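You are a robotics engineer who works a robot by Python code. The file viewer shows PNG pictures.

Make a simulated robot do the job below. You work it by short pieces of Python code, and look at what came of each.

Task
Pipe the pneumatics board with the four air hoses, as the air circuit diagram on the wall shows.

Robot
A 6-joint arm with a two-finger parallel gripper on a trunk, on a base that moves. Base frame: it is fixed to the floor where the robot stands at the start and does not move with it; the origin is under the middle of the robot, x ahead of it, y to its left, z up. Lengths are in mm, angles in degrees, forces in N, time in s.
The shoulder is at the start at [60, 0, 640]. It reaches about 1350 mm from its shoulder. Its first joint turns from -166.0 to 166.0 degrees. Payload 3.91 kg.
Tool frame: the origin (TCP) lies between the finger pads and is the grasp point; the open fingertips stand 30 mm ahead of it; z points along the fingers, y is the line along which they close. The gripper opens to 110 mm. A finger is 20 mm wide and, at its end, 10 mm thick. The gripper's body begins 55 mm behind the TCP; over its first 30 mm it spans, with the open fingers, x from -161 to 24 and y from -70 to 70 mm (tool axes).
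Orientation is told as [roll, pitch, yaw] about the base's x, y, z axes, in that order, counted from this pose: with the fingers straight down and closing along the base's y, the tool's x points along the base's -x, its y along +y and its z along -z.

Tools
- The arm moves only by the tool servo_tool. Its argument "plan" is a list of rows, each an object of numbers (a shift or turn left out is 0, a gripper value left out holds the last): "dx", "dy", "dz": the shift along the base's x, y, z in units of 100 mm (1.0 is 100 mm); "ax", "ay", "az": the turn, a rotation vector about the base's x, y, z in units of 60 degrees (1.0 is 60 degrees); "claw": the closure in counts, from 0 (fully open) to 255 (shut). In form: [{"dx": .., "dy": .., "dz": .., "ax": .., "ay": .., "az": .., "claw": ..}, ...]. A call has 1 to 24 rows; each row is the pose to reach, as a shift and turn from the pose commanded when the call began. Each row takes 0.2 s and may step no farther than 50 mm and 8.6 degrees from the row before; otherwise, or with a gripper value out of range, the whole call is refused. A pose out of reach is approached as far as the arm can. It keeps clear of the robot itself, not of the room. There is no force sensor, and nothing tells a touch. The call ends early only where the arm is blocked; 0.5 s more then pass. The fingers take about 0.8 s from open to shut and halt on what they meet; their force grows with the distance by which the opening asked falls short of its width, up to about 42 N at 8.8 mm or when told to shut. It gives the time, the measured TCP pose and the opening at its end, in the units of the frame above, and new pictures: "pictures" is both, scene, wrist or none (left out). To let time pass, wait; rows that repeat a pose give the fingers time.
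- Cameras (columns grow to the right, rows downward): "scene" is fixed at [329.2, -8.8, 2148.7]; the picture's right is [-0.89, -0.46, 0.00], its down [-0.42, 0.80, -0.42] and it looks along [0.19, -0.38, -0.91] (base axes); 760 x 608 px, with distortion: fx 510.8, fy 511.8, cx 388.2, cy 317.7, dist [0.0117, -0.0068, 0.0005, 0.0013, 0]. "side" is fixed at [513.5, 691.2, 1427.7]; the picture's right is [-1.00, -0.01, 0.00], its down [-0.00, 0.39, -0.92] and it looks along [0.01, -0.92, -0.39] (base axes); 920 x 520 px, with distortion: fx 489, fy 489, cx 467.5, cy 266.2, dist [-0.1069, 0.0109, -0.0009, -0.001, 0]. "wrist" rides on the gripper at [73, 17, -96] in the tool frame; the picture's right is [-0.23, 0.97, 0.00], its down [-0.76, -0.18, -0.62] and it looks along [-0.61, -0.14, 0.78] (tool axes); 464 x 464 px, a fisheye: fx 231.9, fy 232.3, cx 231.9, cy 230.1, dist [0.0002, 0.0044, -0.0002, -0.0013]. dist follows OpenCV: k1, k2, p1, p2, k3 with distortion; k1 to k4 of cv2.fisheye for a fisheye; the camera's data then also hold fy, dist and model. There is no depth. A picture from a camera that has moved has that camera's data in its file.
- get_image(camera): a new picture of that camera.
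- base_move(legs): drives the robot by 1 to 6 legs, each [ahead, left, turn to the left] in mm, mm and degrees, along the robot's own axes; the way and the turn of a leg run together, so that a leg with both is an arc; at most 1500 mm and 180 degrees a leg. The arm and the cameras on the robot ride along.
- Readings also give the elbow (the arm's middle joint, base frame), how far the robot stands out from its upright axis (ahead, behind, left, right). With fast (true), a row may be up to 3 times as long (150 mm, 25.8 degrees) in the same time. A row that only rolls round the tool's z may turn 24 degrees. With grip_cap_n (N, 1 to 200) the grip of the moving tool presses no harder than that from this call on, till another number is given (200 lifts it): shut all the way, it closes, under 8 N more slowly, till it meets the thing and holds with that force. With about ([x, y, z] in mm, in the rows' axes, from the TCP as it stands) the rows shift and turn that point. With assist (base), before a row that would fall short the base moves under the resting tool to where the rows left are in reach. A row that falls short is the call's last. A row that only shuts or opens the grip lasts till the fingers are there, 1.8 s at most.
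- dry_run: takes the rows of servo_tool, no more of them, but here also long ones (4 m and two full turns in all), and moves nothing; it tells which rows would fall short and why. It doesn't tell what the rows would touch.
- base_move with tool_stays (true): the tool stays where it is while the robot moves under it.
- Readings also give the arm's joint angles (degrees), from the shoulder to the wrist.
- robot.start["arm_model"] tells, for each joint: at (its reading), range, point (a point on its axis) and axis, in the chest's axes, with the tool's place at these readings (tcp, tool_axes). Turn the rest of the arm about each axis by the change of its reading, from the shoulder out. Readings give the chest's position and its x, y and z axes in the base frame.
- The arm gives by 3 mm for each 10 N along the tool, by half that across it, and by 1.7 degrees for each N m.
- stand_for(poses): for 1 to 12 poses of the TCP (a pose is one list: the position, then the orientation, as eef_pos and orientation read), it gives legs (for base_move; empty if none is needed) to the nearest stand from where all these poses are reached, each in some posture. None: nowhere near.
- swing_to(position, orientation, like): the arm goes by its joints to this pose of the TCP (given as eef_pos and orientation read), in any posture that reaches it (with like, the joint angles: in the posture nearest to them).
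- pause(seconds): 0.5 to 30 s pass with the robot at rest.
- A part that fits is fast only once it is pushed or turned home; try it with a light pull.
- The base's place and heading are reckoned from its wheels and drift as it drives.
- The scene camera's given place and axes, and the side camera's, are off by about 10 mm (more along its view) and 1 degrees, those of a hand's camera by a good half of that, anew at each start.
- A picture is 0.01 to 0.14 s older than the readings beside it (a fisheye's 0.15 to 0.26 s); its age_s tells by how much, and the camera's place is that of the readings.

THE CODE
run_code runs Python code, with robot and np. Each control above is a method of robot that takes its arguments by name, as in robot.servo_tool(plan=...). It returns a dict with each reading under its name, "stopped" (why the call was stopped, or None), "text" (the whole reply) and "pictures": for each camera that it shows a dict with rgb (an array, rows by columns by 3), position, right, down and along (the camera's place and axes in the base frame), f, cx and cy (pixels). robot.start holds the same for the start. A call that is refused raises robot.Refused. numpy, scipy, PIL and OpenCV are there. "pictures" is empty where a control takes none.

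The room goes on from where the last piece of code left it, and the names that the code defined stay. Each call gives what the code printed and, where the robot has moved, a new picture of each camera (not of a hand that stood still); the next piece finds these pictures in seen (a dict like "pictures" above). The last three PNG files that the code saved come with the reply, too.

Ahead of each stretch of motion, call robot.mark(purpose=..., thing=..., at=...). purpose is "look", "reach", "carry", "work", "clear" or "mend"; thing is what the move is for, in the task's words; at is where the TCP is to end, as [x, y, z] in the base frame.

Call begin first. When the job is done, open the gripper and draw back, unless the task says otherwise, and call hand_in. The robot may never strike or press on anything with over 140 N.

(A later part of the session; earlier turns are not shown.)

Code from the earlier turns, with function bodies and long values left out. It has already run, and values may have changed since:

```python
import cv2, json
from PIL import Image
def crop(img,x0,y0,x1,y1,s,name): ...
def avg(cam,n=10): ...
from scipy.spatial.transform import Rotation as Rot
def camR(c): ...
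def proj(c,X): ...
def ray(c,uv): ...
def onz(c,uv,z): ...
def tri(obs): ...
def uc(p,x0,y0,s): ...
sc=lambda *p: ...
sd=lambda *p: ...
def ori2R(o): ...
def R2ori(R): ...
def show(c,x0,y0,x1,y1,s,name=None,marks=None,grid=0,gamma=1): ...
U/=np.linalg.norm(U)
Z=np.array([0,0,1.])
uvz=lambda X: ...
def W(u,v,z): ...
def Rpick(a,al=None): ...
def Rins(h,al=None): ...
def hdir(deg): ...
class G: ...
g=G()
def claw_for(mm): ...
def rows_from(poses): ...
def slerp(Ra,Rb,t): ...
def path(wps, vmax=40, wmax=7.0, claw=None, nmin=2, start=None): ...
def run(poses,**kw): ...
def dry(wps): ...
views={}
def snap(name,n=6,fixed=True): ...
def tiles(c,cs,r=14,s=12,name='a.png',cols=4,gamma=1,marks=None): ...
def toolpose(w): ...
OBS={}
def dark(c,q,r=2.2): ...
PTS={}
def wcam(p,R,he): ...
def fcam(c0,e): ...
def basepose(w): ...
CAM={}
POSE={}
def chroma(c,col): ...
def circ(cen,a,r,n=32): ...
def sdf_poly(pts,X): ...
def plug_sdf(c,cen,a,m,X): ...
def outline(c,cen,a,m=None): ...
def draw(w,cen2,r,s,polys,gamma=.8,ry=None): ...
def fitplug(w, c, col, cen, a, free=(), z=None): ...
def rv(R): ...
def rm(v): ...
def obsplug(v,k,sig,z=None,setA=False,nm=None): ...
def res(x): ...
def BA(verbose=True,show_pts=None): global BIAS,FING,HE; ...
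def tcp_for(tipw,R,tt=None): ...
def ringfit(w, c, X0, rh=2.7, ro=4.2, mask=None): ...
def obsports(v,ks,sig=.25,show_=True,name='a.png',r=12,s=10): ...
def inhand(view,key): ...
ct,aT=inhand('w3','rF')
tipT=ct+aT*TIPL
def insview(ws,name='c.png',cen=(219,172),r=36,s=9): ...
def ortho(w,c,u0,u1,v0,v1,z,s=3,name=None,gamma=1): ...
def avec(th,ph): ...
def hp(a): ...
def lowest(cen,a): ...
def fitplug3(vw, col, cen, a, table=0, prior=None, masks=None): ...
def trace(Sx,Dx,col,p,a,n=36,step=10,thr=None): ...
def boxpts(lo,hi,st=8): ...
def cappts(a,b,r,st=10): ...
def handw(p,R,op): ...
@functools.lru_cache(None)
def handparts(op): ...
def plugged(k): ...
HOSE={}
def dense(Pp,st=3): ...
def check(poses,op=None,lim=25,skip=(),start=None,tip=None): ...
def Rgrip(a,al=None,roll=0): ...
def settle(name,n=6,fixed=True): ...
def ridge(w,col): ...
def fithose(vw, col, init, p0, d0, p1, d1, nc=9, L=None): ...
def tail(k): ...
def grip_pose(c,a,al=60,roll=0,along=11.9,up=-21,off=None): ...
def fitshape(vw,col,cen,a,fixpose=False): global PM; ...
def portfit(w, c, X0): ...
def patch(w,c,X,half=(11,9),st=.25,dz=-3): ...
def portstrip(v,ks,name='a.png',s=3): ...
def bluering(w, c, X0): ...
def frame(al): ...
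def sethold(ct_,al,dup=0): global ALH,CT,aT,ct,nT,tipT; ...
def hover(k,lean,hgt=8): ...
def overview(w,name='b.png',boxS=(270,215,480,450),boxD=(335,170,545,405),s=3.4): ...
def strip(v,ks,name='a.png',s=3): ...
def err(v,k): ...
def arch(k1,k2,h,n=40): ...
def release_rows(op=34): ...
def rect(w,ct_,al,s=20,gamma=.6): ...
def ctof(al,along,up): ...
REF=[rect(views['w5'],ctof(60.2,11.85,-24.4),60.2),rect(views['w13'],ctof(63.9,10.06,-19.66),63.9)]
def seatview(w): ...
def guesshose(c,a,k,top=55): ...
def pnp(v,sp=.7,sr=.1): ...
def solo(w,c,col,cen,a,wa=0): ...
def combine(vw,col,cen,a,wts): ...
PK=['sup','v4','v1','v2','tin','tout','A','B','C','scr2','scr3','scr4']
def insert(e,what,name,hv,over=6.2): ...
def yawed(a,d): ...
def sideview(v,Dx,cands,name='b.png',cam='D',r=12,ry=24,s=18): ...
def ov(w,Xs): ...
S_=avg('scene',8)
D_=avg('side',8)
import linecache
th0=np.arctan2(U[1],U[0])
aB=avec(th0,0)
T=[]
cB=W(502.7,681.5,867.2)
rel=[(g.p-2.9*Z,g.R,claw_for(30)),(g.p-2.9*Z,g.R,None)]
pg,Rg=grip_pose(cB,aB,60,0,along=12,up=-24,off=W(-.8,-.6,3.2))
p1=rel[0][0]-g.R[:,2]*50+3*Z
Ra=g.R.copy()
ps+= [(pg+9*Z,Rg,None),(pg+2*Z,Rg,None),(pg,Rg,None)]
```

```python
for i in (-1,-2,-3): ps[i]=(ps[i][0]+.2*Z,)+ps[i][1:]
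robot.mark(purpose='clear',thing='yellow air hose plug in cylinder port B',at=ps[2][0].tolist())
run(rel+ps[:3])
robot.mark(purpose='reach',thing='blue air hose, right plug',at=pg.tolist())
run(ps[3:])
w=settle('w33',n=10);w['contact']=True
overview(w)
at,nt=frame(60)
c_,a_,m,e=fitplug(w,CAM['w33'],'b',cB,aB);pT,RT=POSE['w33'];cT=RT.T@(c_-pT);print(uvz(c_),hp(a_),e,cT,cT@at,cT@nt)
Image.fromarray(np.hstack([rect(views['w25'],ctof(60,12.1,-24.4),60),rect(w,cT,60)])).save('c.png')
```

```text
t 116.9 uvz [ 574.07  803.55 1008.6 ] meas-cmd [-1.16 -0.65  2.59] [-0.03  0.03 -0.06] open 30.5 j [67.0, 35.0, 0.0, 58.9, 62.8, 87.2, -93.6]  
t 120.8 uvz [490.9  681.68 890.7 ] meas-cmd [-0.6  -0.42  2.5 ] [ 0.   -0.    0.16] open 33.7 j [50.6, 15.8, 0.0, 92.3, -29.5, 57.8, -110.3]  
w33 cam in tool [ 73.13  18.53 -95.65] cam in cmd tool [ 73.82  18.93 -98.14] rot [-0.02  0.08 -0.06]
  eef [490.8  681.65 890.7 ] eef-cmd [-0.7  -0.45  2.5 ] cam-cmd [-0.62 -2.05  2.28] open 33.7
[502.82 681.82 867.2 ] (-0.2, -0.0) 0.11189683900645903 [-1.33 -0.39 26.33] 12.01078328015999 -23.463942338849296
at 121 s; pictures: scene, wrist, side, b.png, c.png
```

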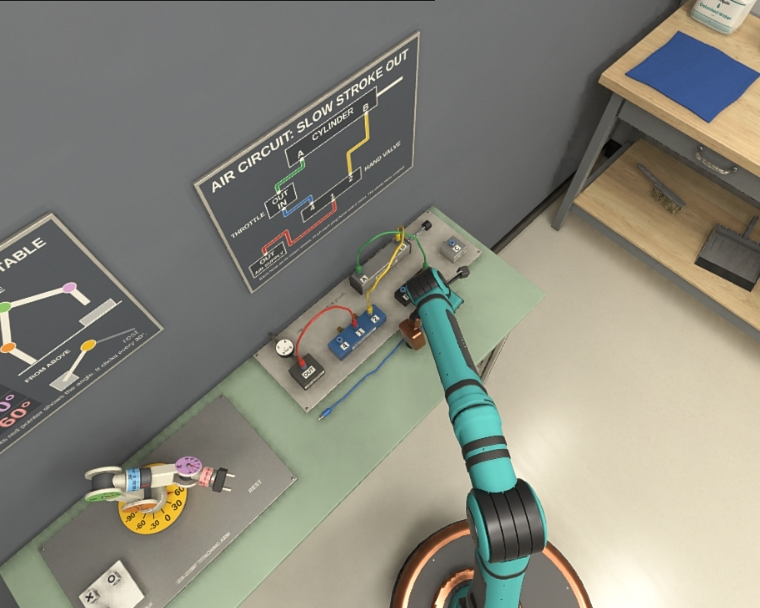

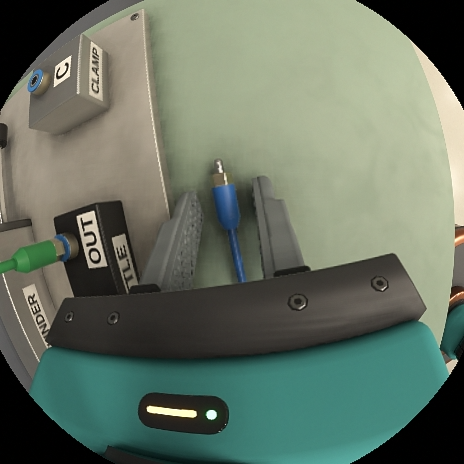

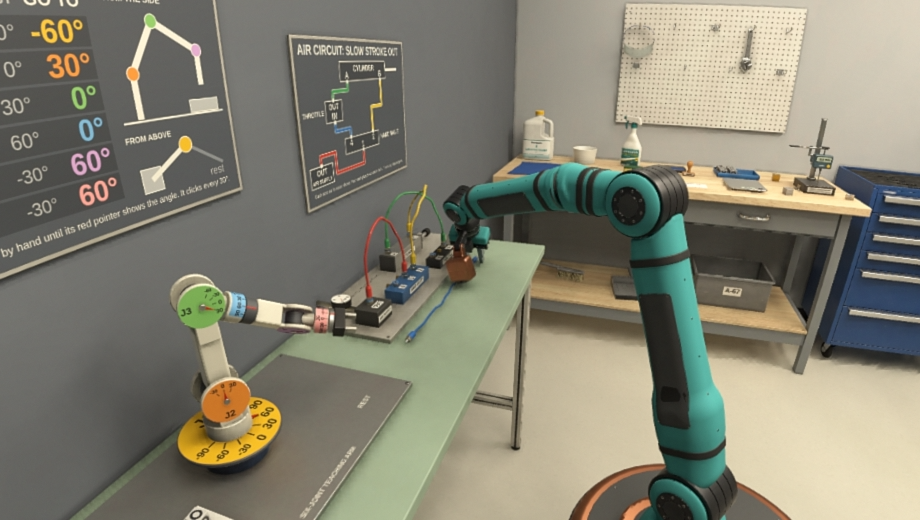

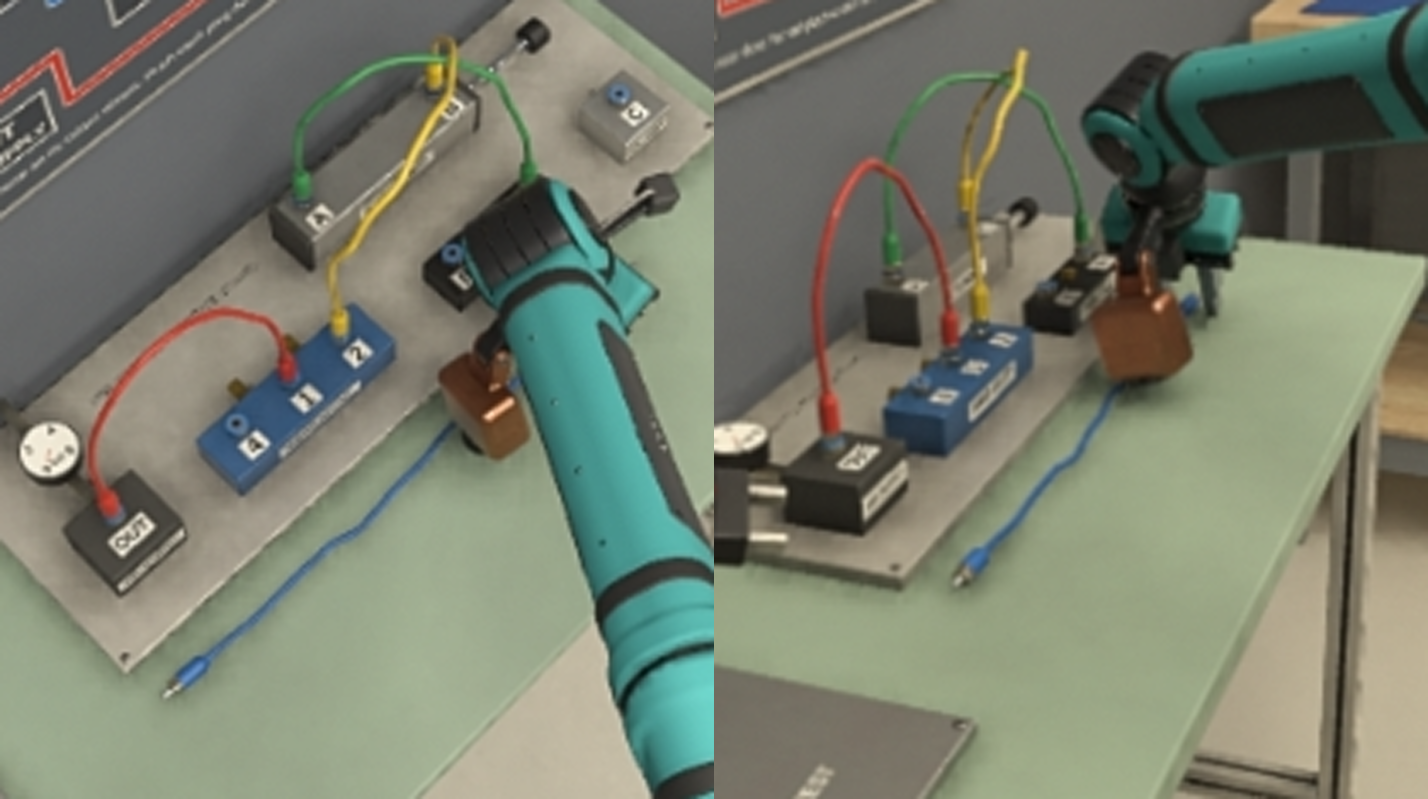

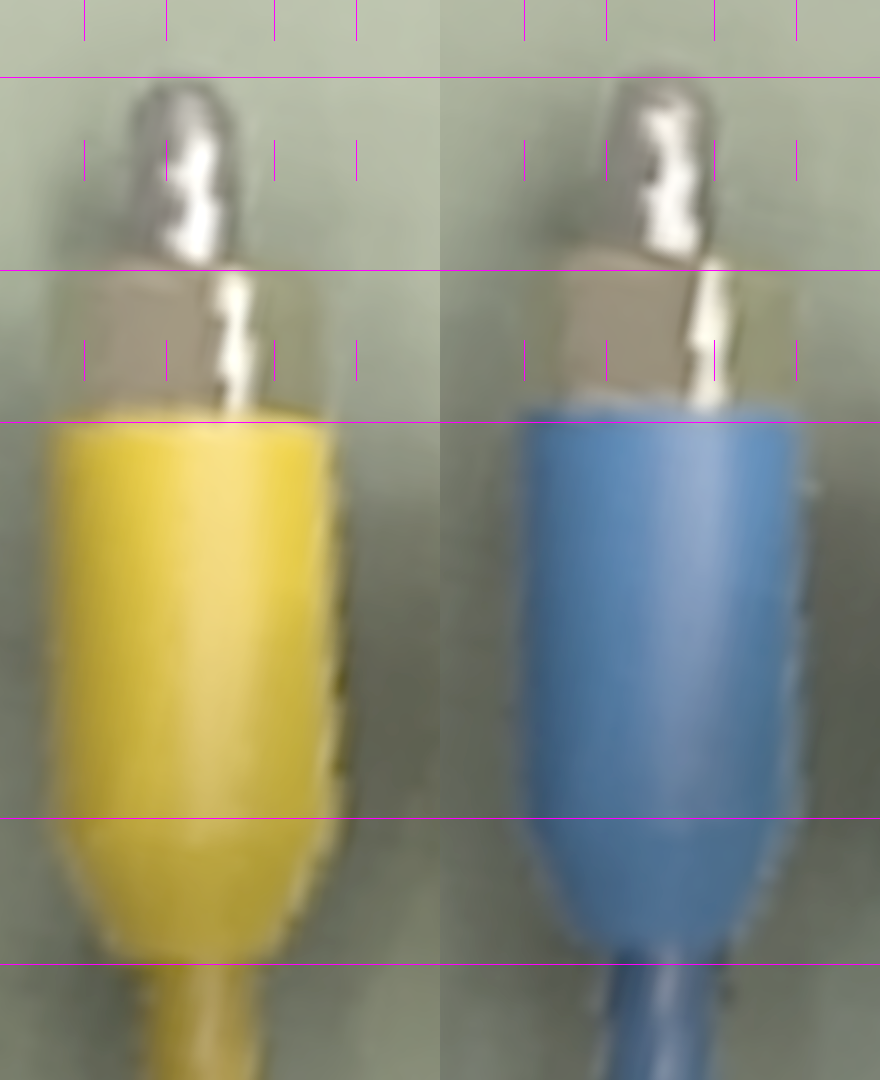

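```python
sethold(ctof(60,12.2,-23.7),60.0);OFF=W(-.8,-1.2,2.4)
Ra=g.R.copy();hb=HOSE.pop('blue',None)
for lean in (-8,0,6,12):
    ph,Ri=hover('tin',lean);print(lean,end=' ');check([(ph-18*Z,Ri)],op=34,start=(ph,Ri),skip=['p_tin'],lim=40)
ph,Ri=hover('tin',0)
ps=path([(g.p+W(-6,-6,42),slerp(Ra,Ri,.06)),(W(450,665,985),slerp(Ra,Ri,.6)),(W(418,695,990),slerp(Ra,Ri,.93)),(ph+W(0,-24,22),Ri),(ph,Ri)]);check(ps,op=13,tip=tipT,lim=40)
for p,R,c in ps: print(uvz(p).round(),end=' ')
```

```text
hold: along 12.2 up -23.7 alpha 60.0
-8 rows 1 near: [((15.1, 0), ('finger', 'throttle')), ((19.5, 0), ('orange', 'yellow'))]
0 rows 1 near: [((15.1, 0), ('finger', 'throttle')), ((25.1, 0), ('orange', 'yellow'))]
6 rows 1 near: [((15.1, 0), ('finger', 'throttle')), ((28.6, 0), ('orange', 'yellow'))]
12 rows 1 near: [((15.1, 0), ('finger', 'throttle')), ((29.6, 0), ('orange', 'yellow'))]
rows 20 near: [((6.6, 0), ('finger', 'table')), ((8.9, 19), ('tip', 'p_tin')), ((13.7, 0), ('tip', 'table')), ((17.5, 19), ('tip', 'throttle')), ((22.4, 0), ('finger', 'board')), ((24.5, 19), ('finger', 'p_tin')), ((29.2, 0), ('orange', 'board')), ((29.7, 0), ('orange', 'table')), ((29.8, 19), ('orange', 'yellow')), ((33.1, 19), ('finger', 'throttle')), ((34.7, 0), ('body', 'throttle')), ((37.4, 0), ('body', 'plug_tout')), ((39.7, 0), ('tip', 'board'))]
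[489. 679. 909.] [484. 675. 934.] [480. 673. 945.] [476. 671. 954.] [473. 670. 962.] [469. 668. 968.] [466. 667. 973.] [463. 666. 977.] [459. 666. 980.] [456. 665. 983.] [451. 665. 985.] [446. 665. 986.] [441. 668. 987.] [434. 672. 989.] [429. 678. 989.] [423. 686. 990.] [419. 693. 990.] [414. 712. 986.] [412. 746. 968.] [412. 758. 955.]
at 121 s; pictures: none, as the robot has not moved
```

```python
ph,Ri=hover('tin',4)
ps=path([(g.p+W(-6,-6,42),slerp(Ra,Ri,.06)),(W(450,665,985),slerp(Ra,Ri,.6)),(W(420,695,990),slerp(Ra,Ri,.93)),(ph+W(1,-24,22),Ri),(ph,Ri)])
run([(g.p,g.R,255)])
robot.mark(purpose='carry',thing='blue air hose to throttle IN',at=ph.tolist())
if 10<g.last['opening']<15:
    run(ps)
    w=settle('w34',n=12)
    show(w,0,0,464,330,3,'a.png',marks=proj(CAM['w34'],[PTS[k] for k in PK]));overview(w,boxS=(270,215,480,450),boxD=(335,170,545,405),s=3.4)
    Image.fromarray(np.hstack(REF+[rect(w,ct,ALH)])).save('c.png')
```

```text
t 122.0 uvz [490.65 681.81 890.7 ] meas-cmd [-0.85 -0.29  2.5 ] [0.03 0.08 0.11] open 12.2 j [50.6, 15.8, 0.0, 92.2, -29.6, 57.9, -110.3]  
t 126.3 uvz [413.66 755.93 956.6 ] meas-cmd [ 0.33 -1.67  1.29] [-0.22  0.15 -0.07] open 12.0 j [57.8, 10.4, 0.0, 100.4, 67.9, 40.5, -88.0]  
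w34 cam in tool [ 72.5   16.9  -96.91] cam in cmd tool [ 72.16  16.73 -98.78] rot [-0.19  0.01 -0.11]
  eef [413.48 756.19 956.4 ] eef-cmd [ 0.15 -1.41  1.09] cam-cmd [ 0.57 -1.98  2.08] open 12.0
at 131 s; pictures: scene, wrist, side, a.png, b.png, c.png
```

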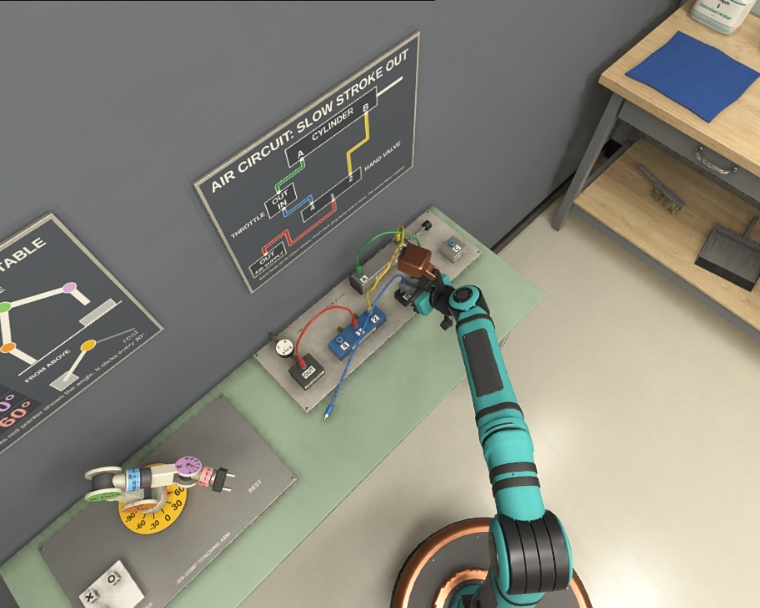

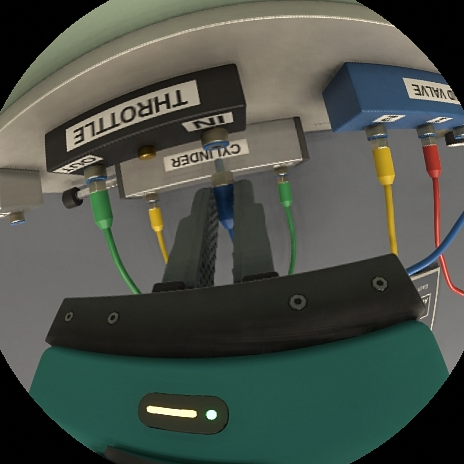

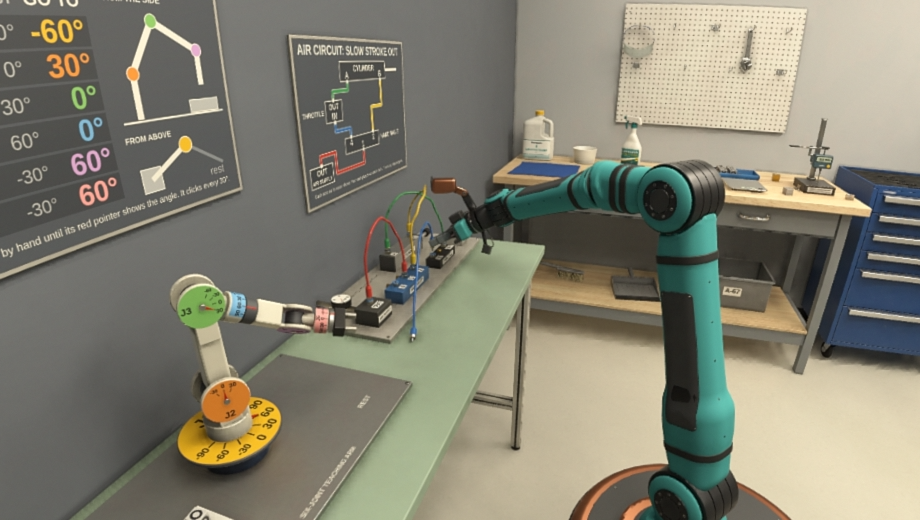

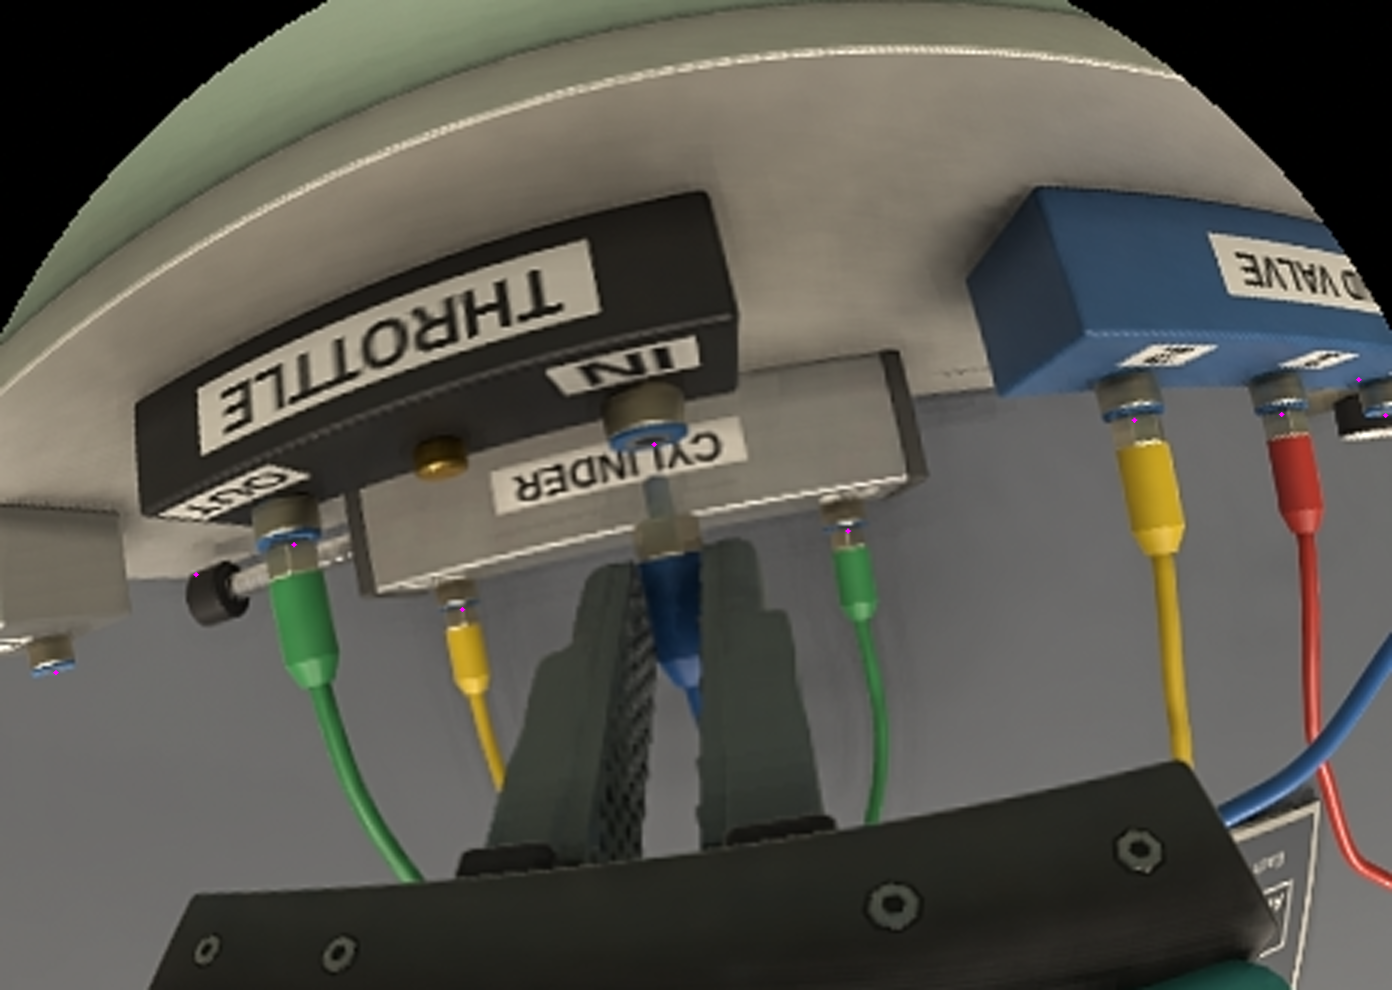

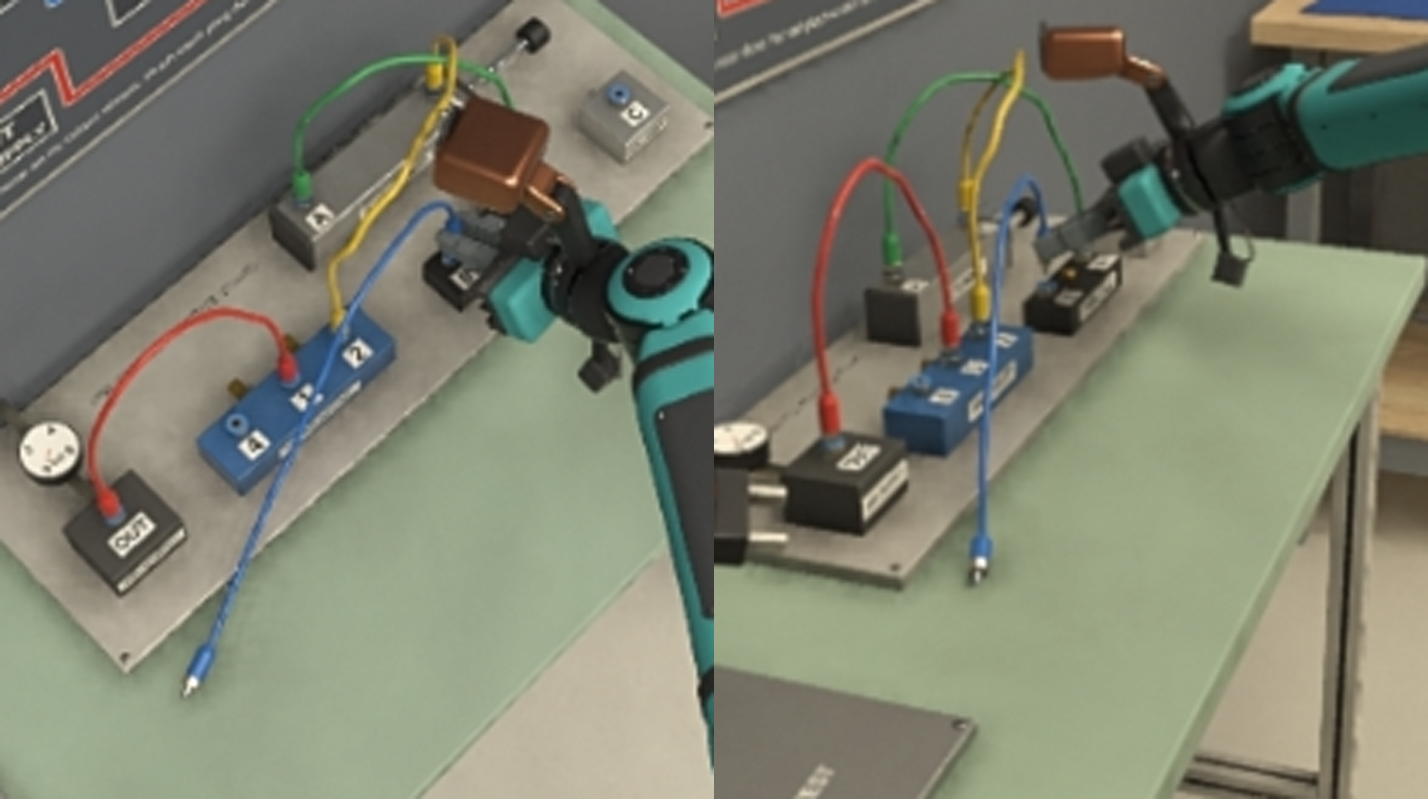

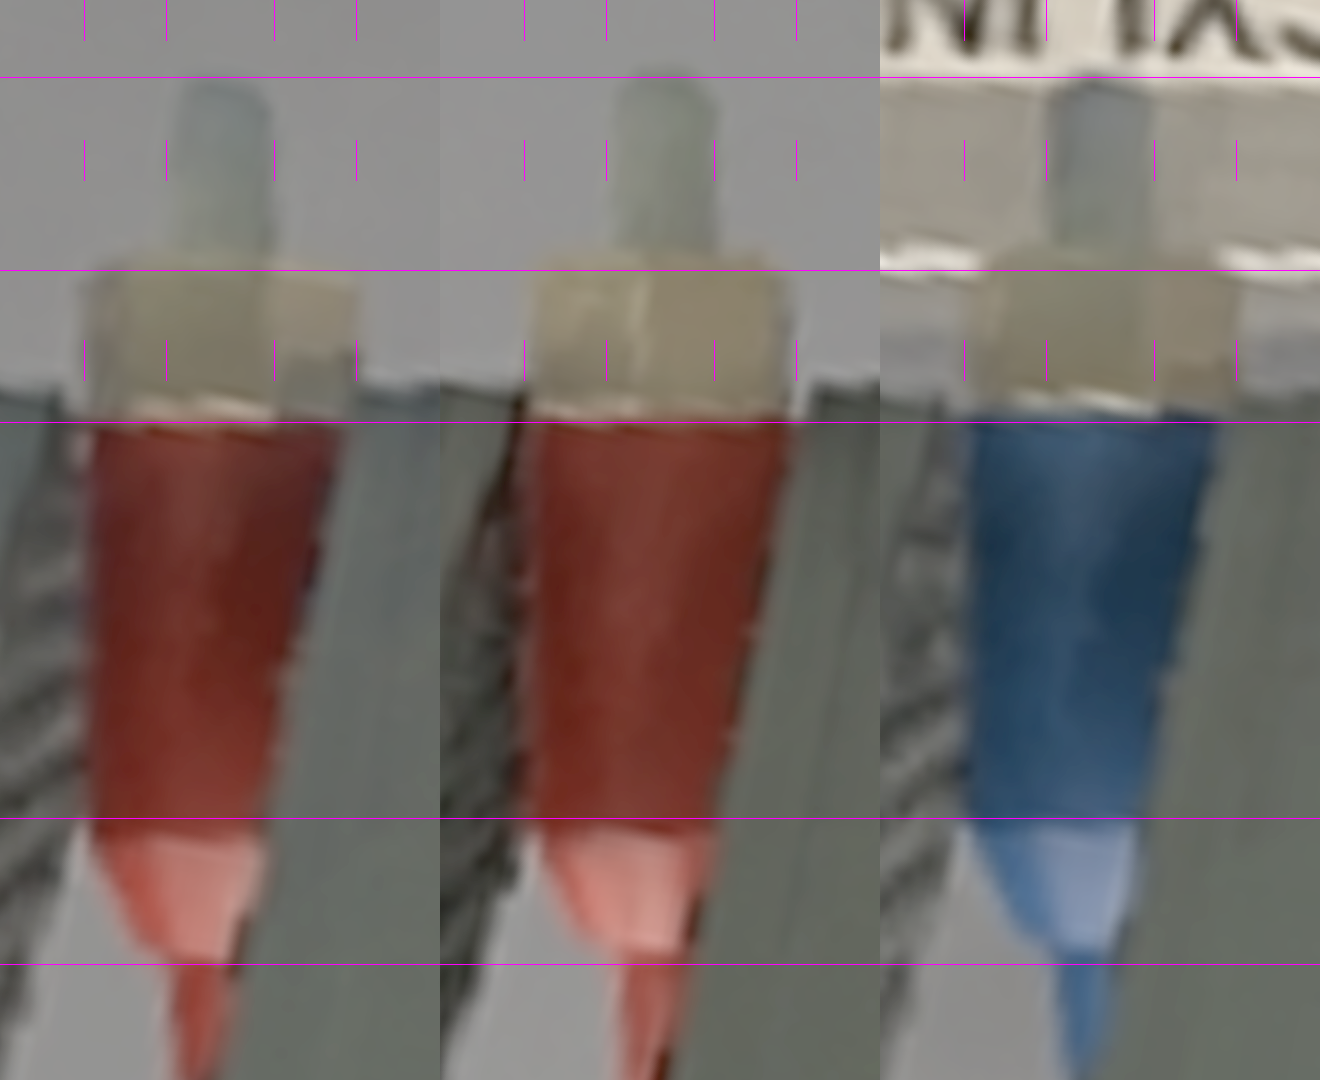

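```python
pk=strip('w34',['C','tout','tin','v2','v1','A','B'],s=2.0)
print(Image.open('a.png').size)
im=portstrip('w26',['tin','v2','v4','B','sup'],s=2.5);Image.fromarray(im).save('b.png')
```

```text
(1582, 162)
at 131 s; pictures: a.png, b.png
```

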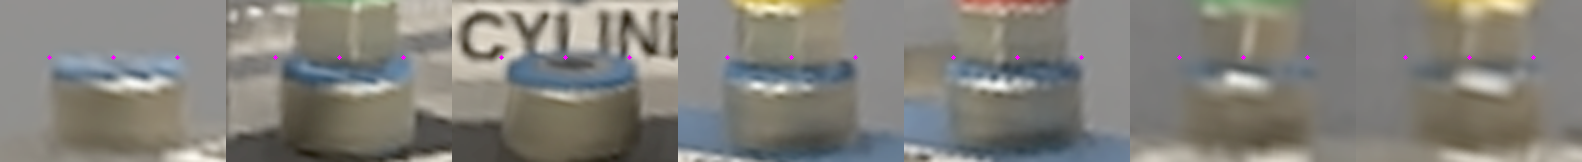

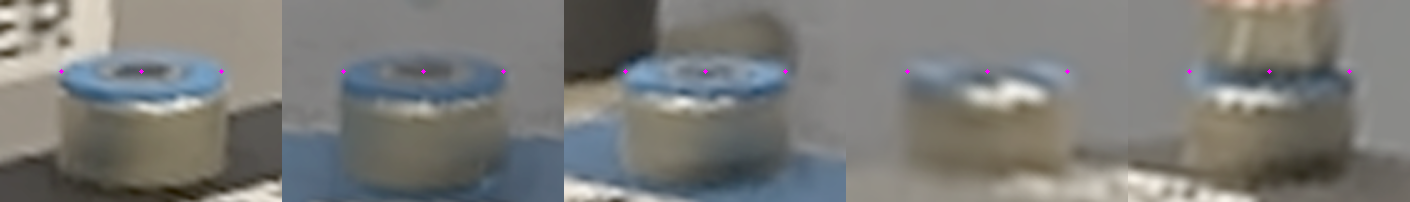

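```python
pk=strip('w34',['tout','tin','v2'],s=4.5);pk2=strip('w34',['C','v1','A'],name='b.png',s=4.5)
```

```text
at 131 s; pictures: a.png, b.png
```

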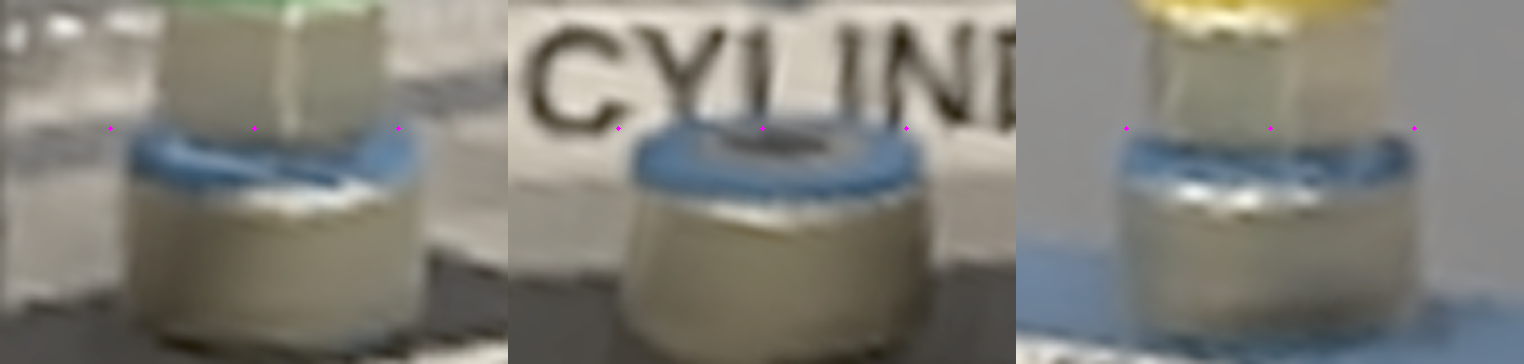

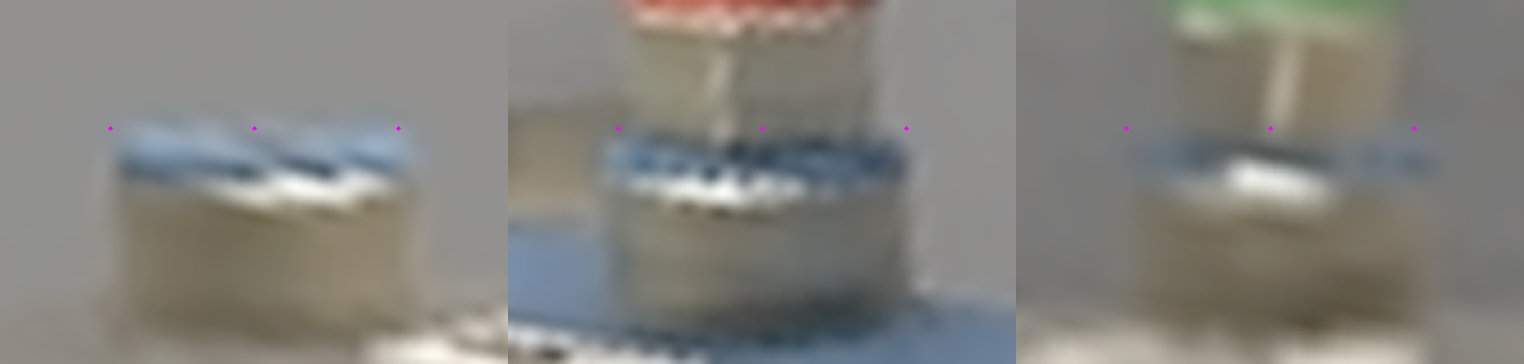

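```python
pk('tout',274,141);pk('tin',775,145,.15);pk('v2',1268,143);pk2('C',266,139,.4);pk2('v1',757,143,.3);pk2('A',1286,146,.4)
pnp('w34');sethold(ctof(60,12.4,-23.8),60.0);e=err('w34','tin')
if np.hypot(e[0],e[1])<2: print(insert(e,'blue air hose plug into throttle IN','w35','w34'));overview(views['w35'])
```

```text
tout 1.11 -0.72
tin 0.72 -0.94
v2 -0.11 -0.83
C 0.67 -0.61
v1 -0.28 -0.83
A 0.89 -1.0
pnp [-0.65  0.87  0.69] [-0.01 -0.03 -0.02] [ 0.1  -0.08  0.02  0.06 -0.14 -0.04 -0.34  0.01 -0.02 -0.03  0.43  0.07]
hold: along 12.4 up -23.8 alpha 60.0
tip-port uvz [0.58 0.63 7.29] in hand: depth 0.58 side -0.66 axis [ 0.01 -0.   -1.  ] true-cmd [-0.44 -0.63  1.93] port px res [0.02 0.06]
t 132.3 uvz [412.94 755.91 948.2 ] meas-cmd [ 0.18 -1.06  4.69] [-0.36 -0.02 -0.15] open 12.0 j [57.8, 10.7, 0.0, 101.2, 69.3, 40.1, -89.7]  
t 133.1 uvz [413.22 756.   940.1 ] meas-cmd [ 0.47 -0.97  7.89] [-0.43 -0.31 -0.15] open 12.0 j [57.9, 10.9, 0.0, 101.9, 71.2, 39.8, -91.9]  
press lag 5.960841135460782
t 134.0 uvz [412.48 757.02 940.6 ] meas-cmd [-0.27  0.06 -1.11] [-0.09  0.74  0.03] open 12.0 j [57.7, 10.8, 0.0, 101.5, 68.5, 39.9, -89.3]  
w35 cam in tool [ 73.36  15.34 -94.36] cam in cmd tool [ 73.02  16.54 -96.06] rot [-0.04  0.02 -0.  ]
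  eef [412.05 755.74 941.5 ] eef-cmd [-0.71 -1.23 -0.21] cam-cmd [ 0.77  0.1  -1.23] open 12.0
pull lag -2.1391588645392403
True
at 135 s; pictures: scene, wrist, side, c.png, b.png
```

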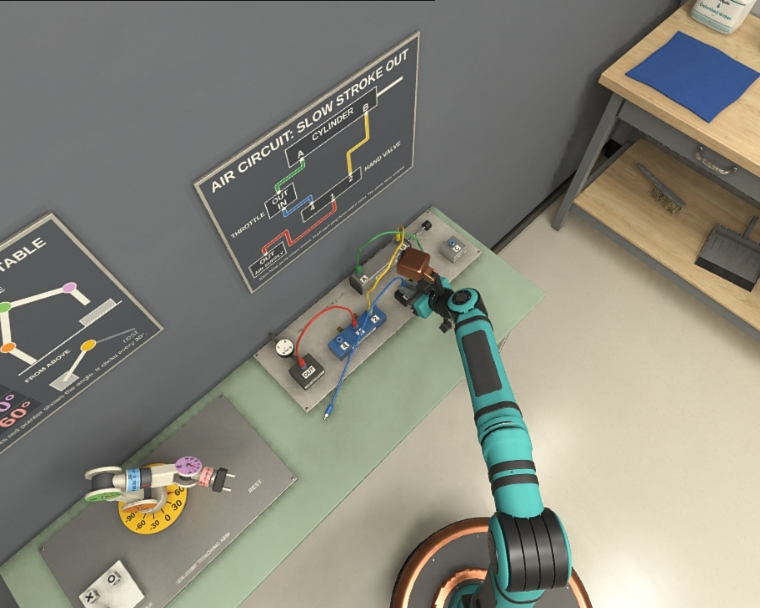

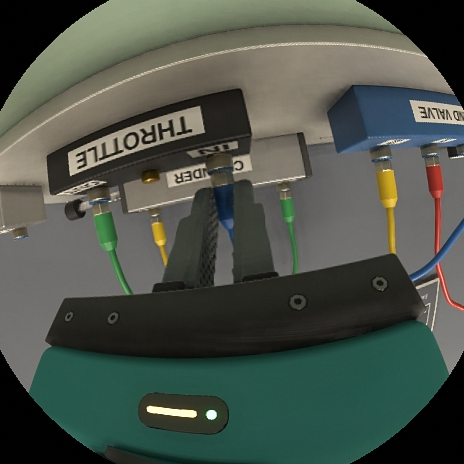

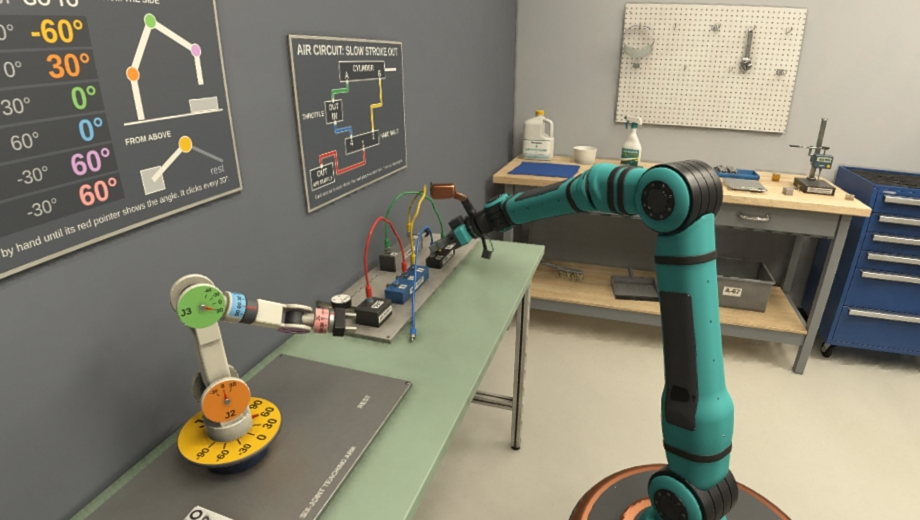

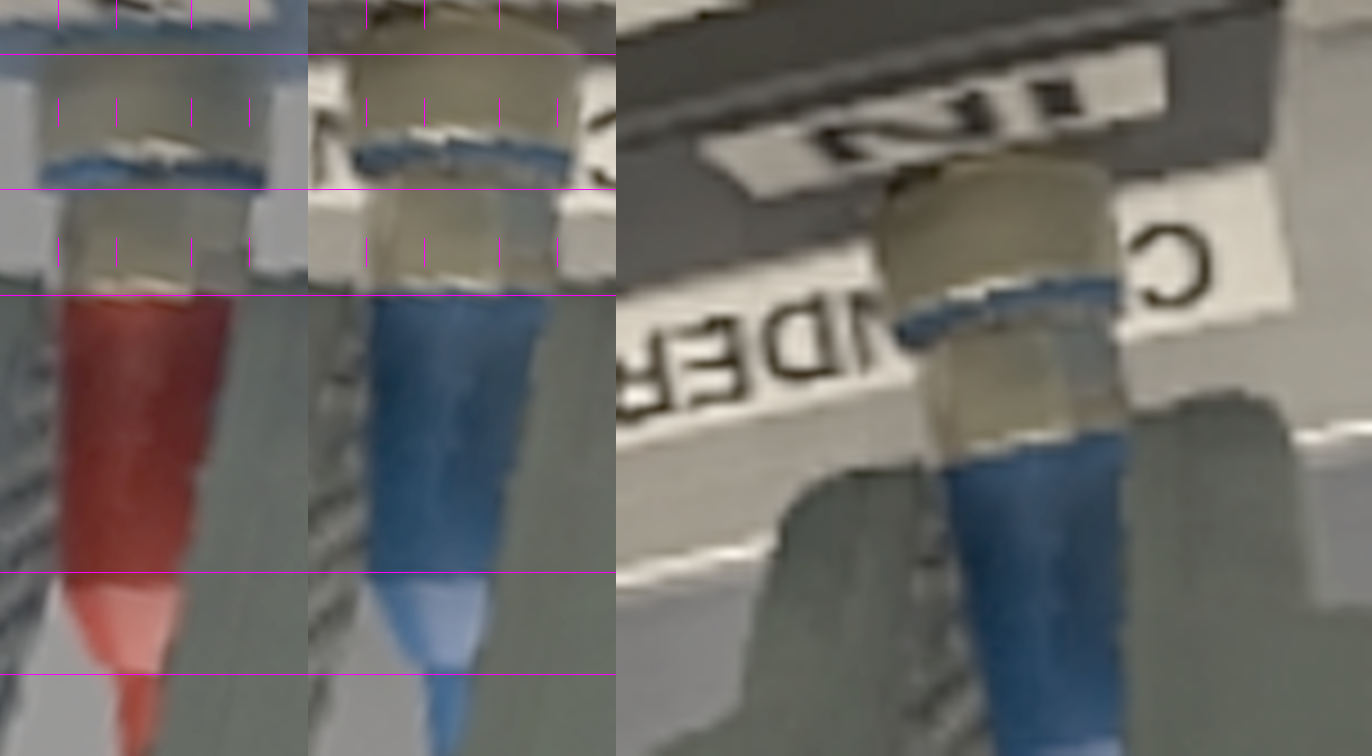

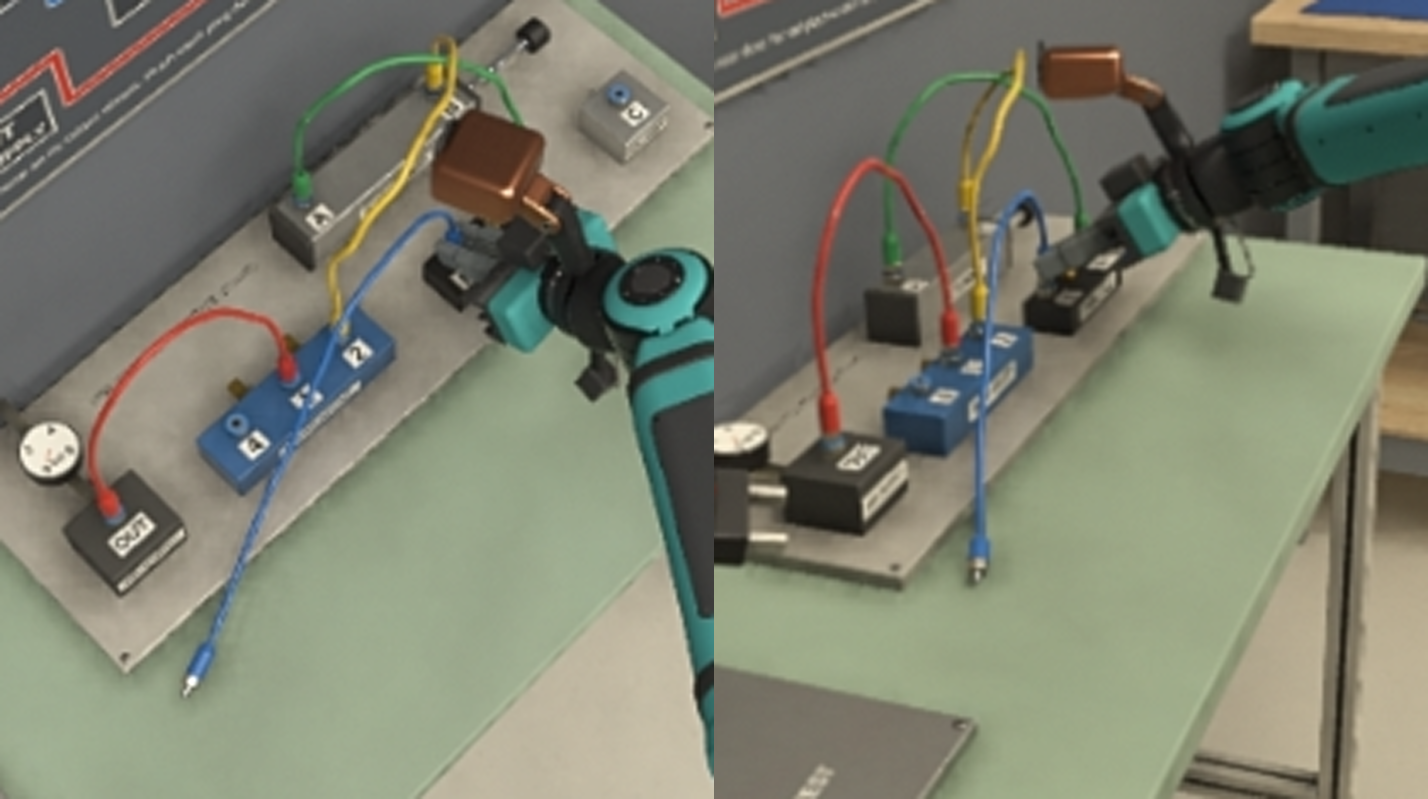

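```python
w35b=avg('wrist',16)
holds={'w9':(60.2,11.85,-24.4),'w27':(60,12.3,-24.4),'w19':(60,12.2,-24.2),'w17':(60,12.2,-24.2),'w18':(60,12.2,-24.2),'w8':(60.2,11.85,-24.4),'w7':(60.2,11.85,-24.4)}
T=[rect(views[k],ctof(*h),h[0],s=18)[:460] for k,h in holds.items()]+[rect(w35b,ct,ALH,s=18)[:460]]
for t,k in zip(T,list(holds)+['now']): cv2.putText(t,k,(10,440),0,1,(255,255,0),2)
Image.fromarray(np.vstack([np.hstack(T[:4]),np.hstack(T[4:])])).save('a.png')
for p,R,r in g.log[-3:]: print(uvz(p),uvz(np.array(r['eef_pos'])))
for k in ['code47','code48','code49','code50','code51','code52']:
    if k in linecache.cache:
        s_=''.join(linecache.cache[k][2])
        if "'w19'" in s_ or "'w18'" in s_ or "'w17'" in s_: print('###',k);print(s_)
```

```text
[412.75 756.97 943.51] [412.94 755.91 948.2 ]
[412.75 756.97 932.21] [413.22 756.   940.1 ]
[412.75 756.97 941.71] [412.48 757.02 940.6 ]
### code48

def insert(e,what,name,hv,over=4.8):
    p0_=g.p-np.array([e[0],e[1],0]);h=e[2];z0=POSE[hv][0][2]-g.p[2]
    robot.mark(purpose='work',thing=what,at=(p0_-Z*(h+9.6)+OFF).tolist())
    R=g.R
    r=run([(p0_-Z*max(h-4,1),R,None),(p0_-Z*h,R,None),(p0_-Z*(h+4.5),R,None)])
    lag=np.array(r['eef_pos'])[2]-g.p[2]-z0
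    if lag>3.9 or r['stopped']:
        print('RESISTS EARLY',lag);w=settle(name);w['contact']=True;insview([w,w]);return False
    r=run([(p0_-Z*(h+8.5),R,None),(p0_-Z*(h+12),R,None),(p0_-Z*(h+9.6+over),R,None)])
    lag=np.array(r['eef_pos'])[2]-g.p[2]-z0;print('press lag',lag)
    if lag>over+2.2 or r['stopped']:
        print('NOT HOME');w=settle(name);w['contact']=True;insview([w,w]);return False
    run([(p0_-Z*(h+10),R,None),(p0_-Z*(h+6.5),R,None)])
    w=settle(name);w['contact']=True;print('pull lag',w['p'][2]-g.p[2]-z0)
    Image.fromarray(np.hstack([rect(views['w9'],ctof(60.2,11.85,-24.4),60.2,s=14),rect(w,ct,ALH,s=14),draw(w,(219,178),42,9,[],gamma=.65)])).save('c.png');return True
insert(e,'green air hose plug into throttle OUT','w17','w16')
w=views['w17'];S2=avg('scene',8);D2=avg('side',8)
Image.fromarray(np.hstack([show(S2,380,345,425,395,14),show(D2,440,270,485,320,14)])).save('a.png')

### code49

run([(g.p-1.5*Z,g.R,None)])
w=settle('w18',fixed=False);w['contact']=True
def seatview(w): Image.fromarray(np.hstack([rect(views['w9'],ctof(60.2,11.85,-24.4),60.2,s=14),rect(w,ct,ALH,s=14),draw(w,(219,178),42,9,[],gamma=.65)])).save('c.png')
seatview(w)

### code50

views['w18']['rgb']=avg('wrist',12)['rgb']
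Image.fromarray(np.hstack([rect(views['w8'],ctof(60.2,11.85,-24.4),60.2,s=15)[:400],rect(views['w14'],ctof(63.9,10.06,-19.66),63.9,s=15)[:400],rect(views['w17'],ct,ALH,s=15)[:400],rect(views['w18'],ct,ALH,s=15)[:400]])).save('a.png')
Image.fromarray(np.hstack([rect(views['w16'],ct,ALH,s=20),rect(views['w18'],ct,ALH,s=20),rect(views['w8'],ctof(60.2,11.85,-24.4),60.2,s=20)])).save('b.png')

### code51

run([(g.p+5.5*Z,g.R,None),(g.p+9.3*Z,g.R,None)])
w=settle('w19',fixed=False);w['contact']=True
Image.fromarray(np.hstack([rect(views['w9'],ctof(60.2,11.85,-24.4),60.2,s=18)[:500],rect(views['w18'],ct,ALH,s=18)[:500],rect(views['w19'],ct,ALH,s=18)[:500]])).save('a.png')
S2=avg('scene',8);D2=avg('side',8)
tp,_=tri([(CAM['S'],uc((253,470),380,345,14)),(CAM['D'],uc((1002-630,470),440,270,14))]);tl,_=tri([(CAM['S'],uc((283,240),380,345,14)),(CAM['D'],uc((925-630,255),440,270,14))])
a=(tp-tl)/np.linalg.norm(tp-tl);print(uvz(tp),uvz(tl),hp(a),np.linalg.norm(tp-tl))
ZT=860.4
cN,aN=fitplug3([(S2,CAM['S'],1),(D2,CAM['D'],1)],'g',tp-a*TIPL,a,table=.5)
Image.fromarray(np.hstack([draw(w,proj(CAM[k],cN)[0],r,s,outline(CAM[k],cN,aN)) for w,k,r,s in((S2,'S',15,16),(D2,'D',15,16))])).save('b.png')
at 135 s; pictures: a.png
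```

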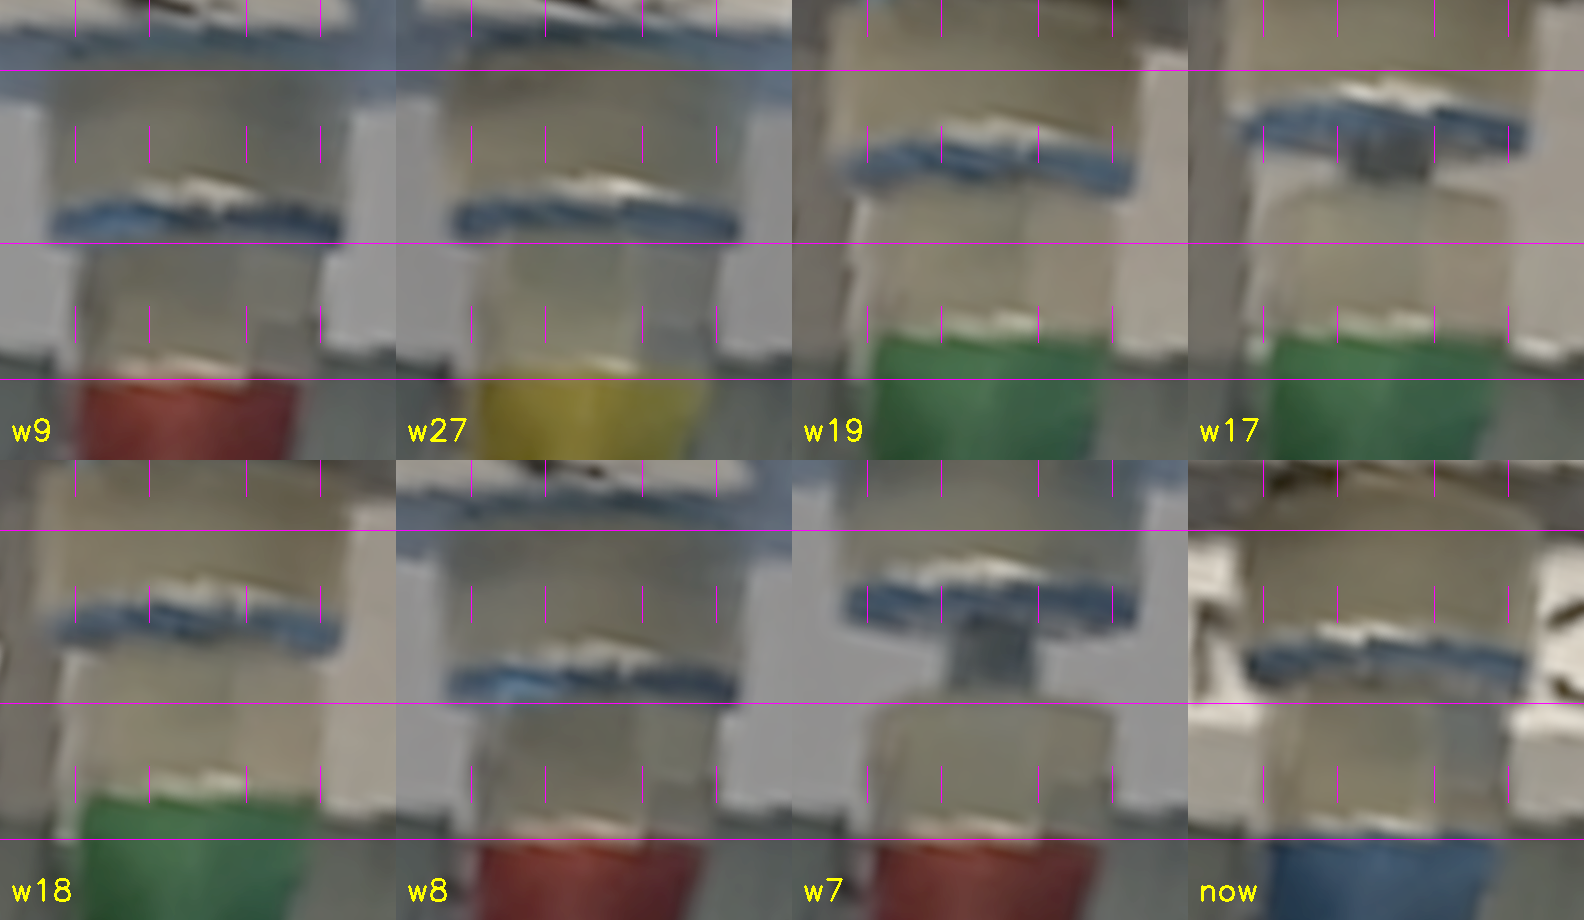

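```python
views['w35']['rgb']=w35b['rgb']
pk=strip('w35',['tout','tin','v2'],s=4.5);pk2=strip('w35',['C','v1','A'],name='b.png',s=4.5)
Image.fromarray(np.hstack([rect(views['w34'],ct,ALH),rect(views['w35'],ct,ALH),rect(views['w27'],ctof(60,12.3,-24.4),60)])).save('c.png')
```

```text
at 135 s; pictures: a.png, b.png, c.png
```

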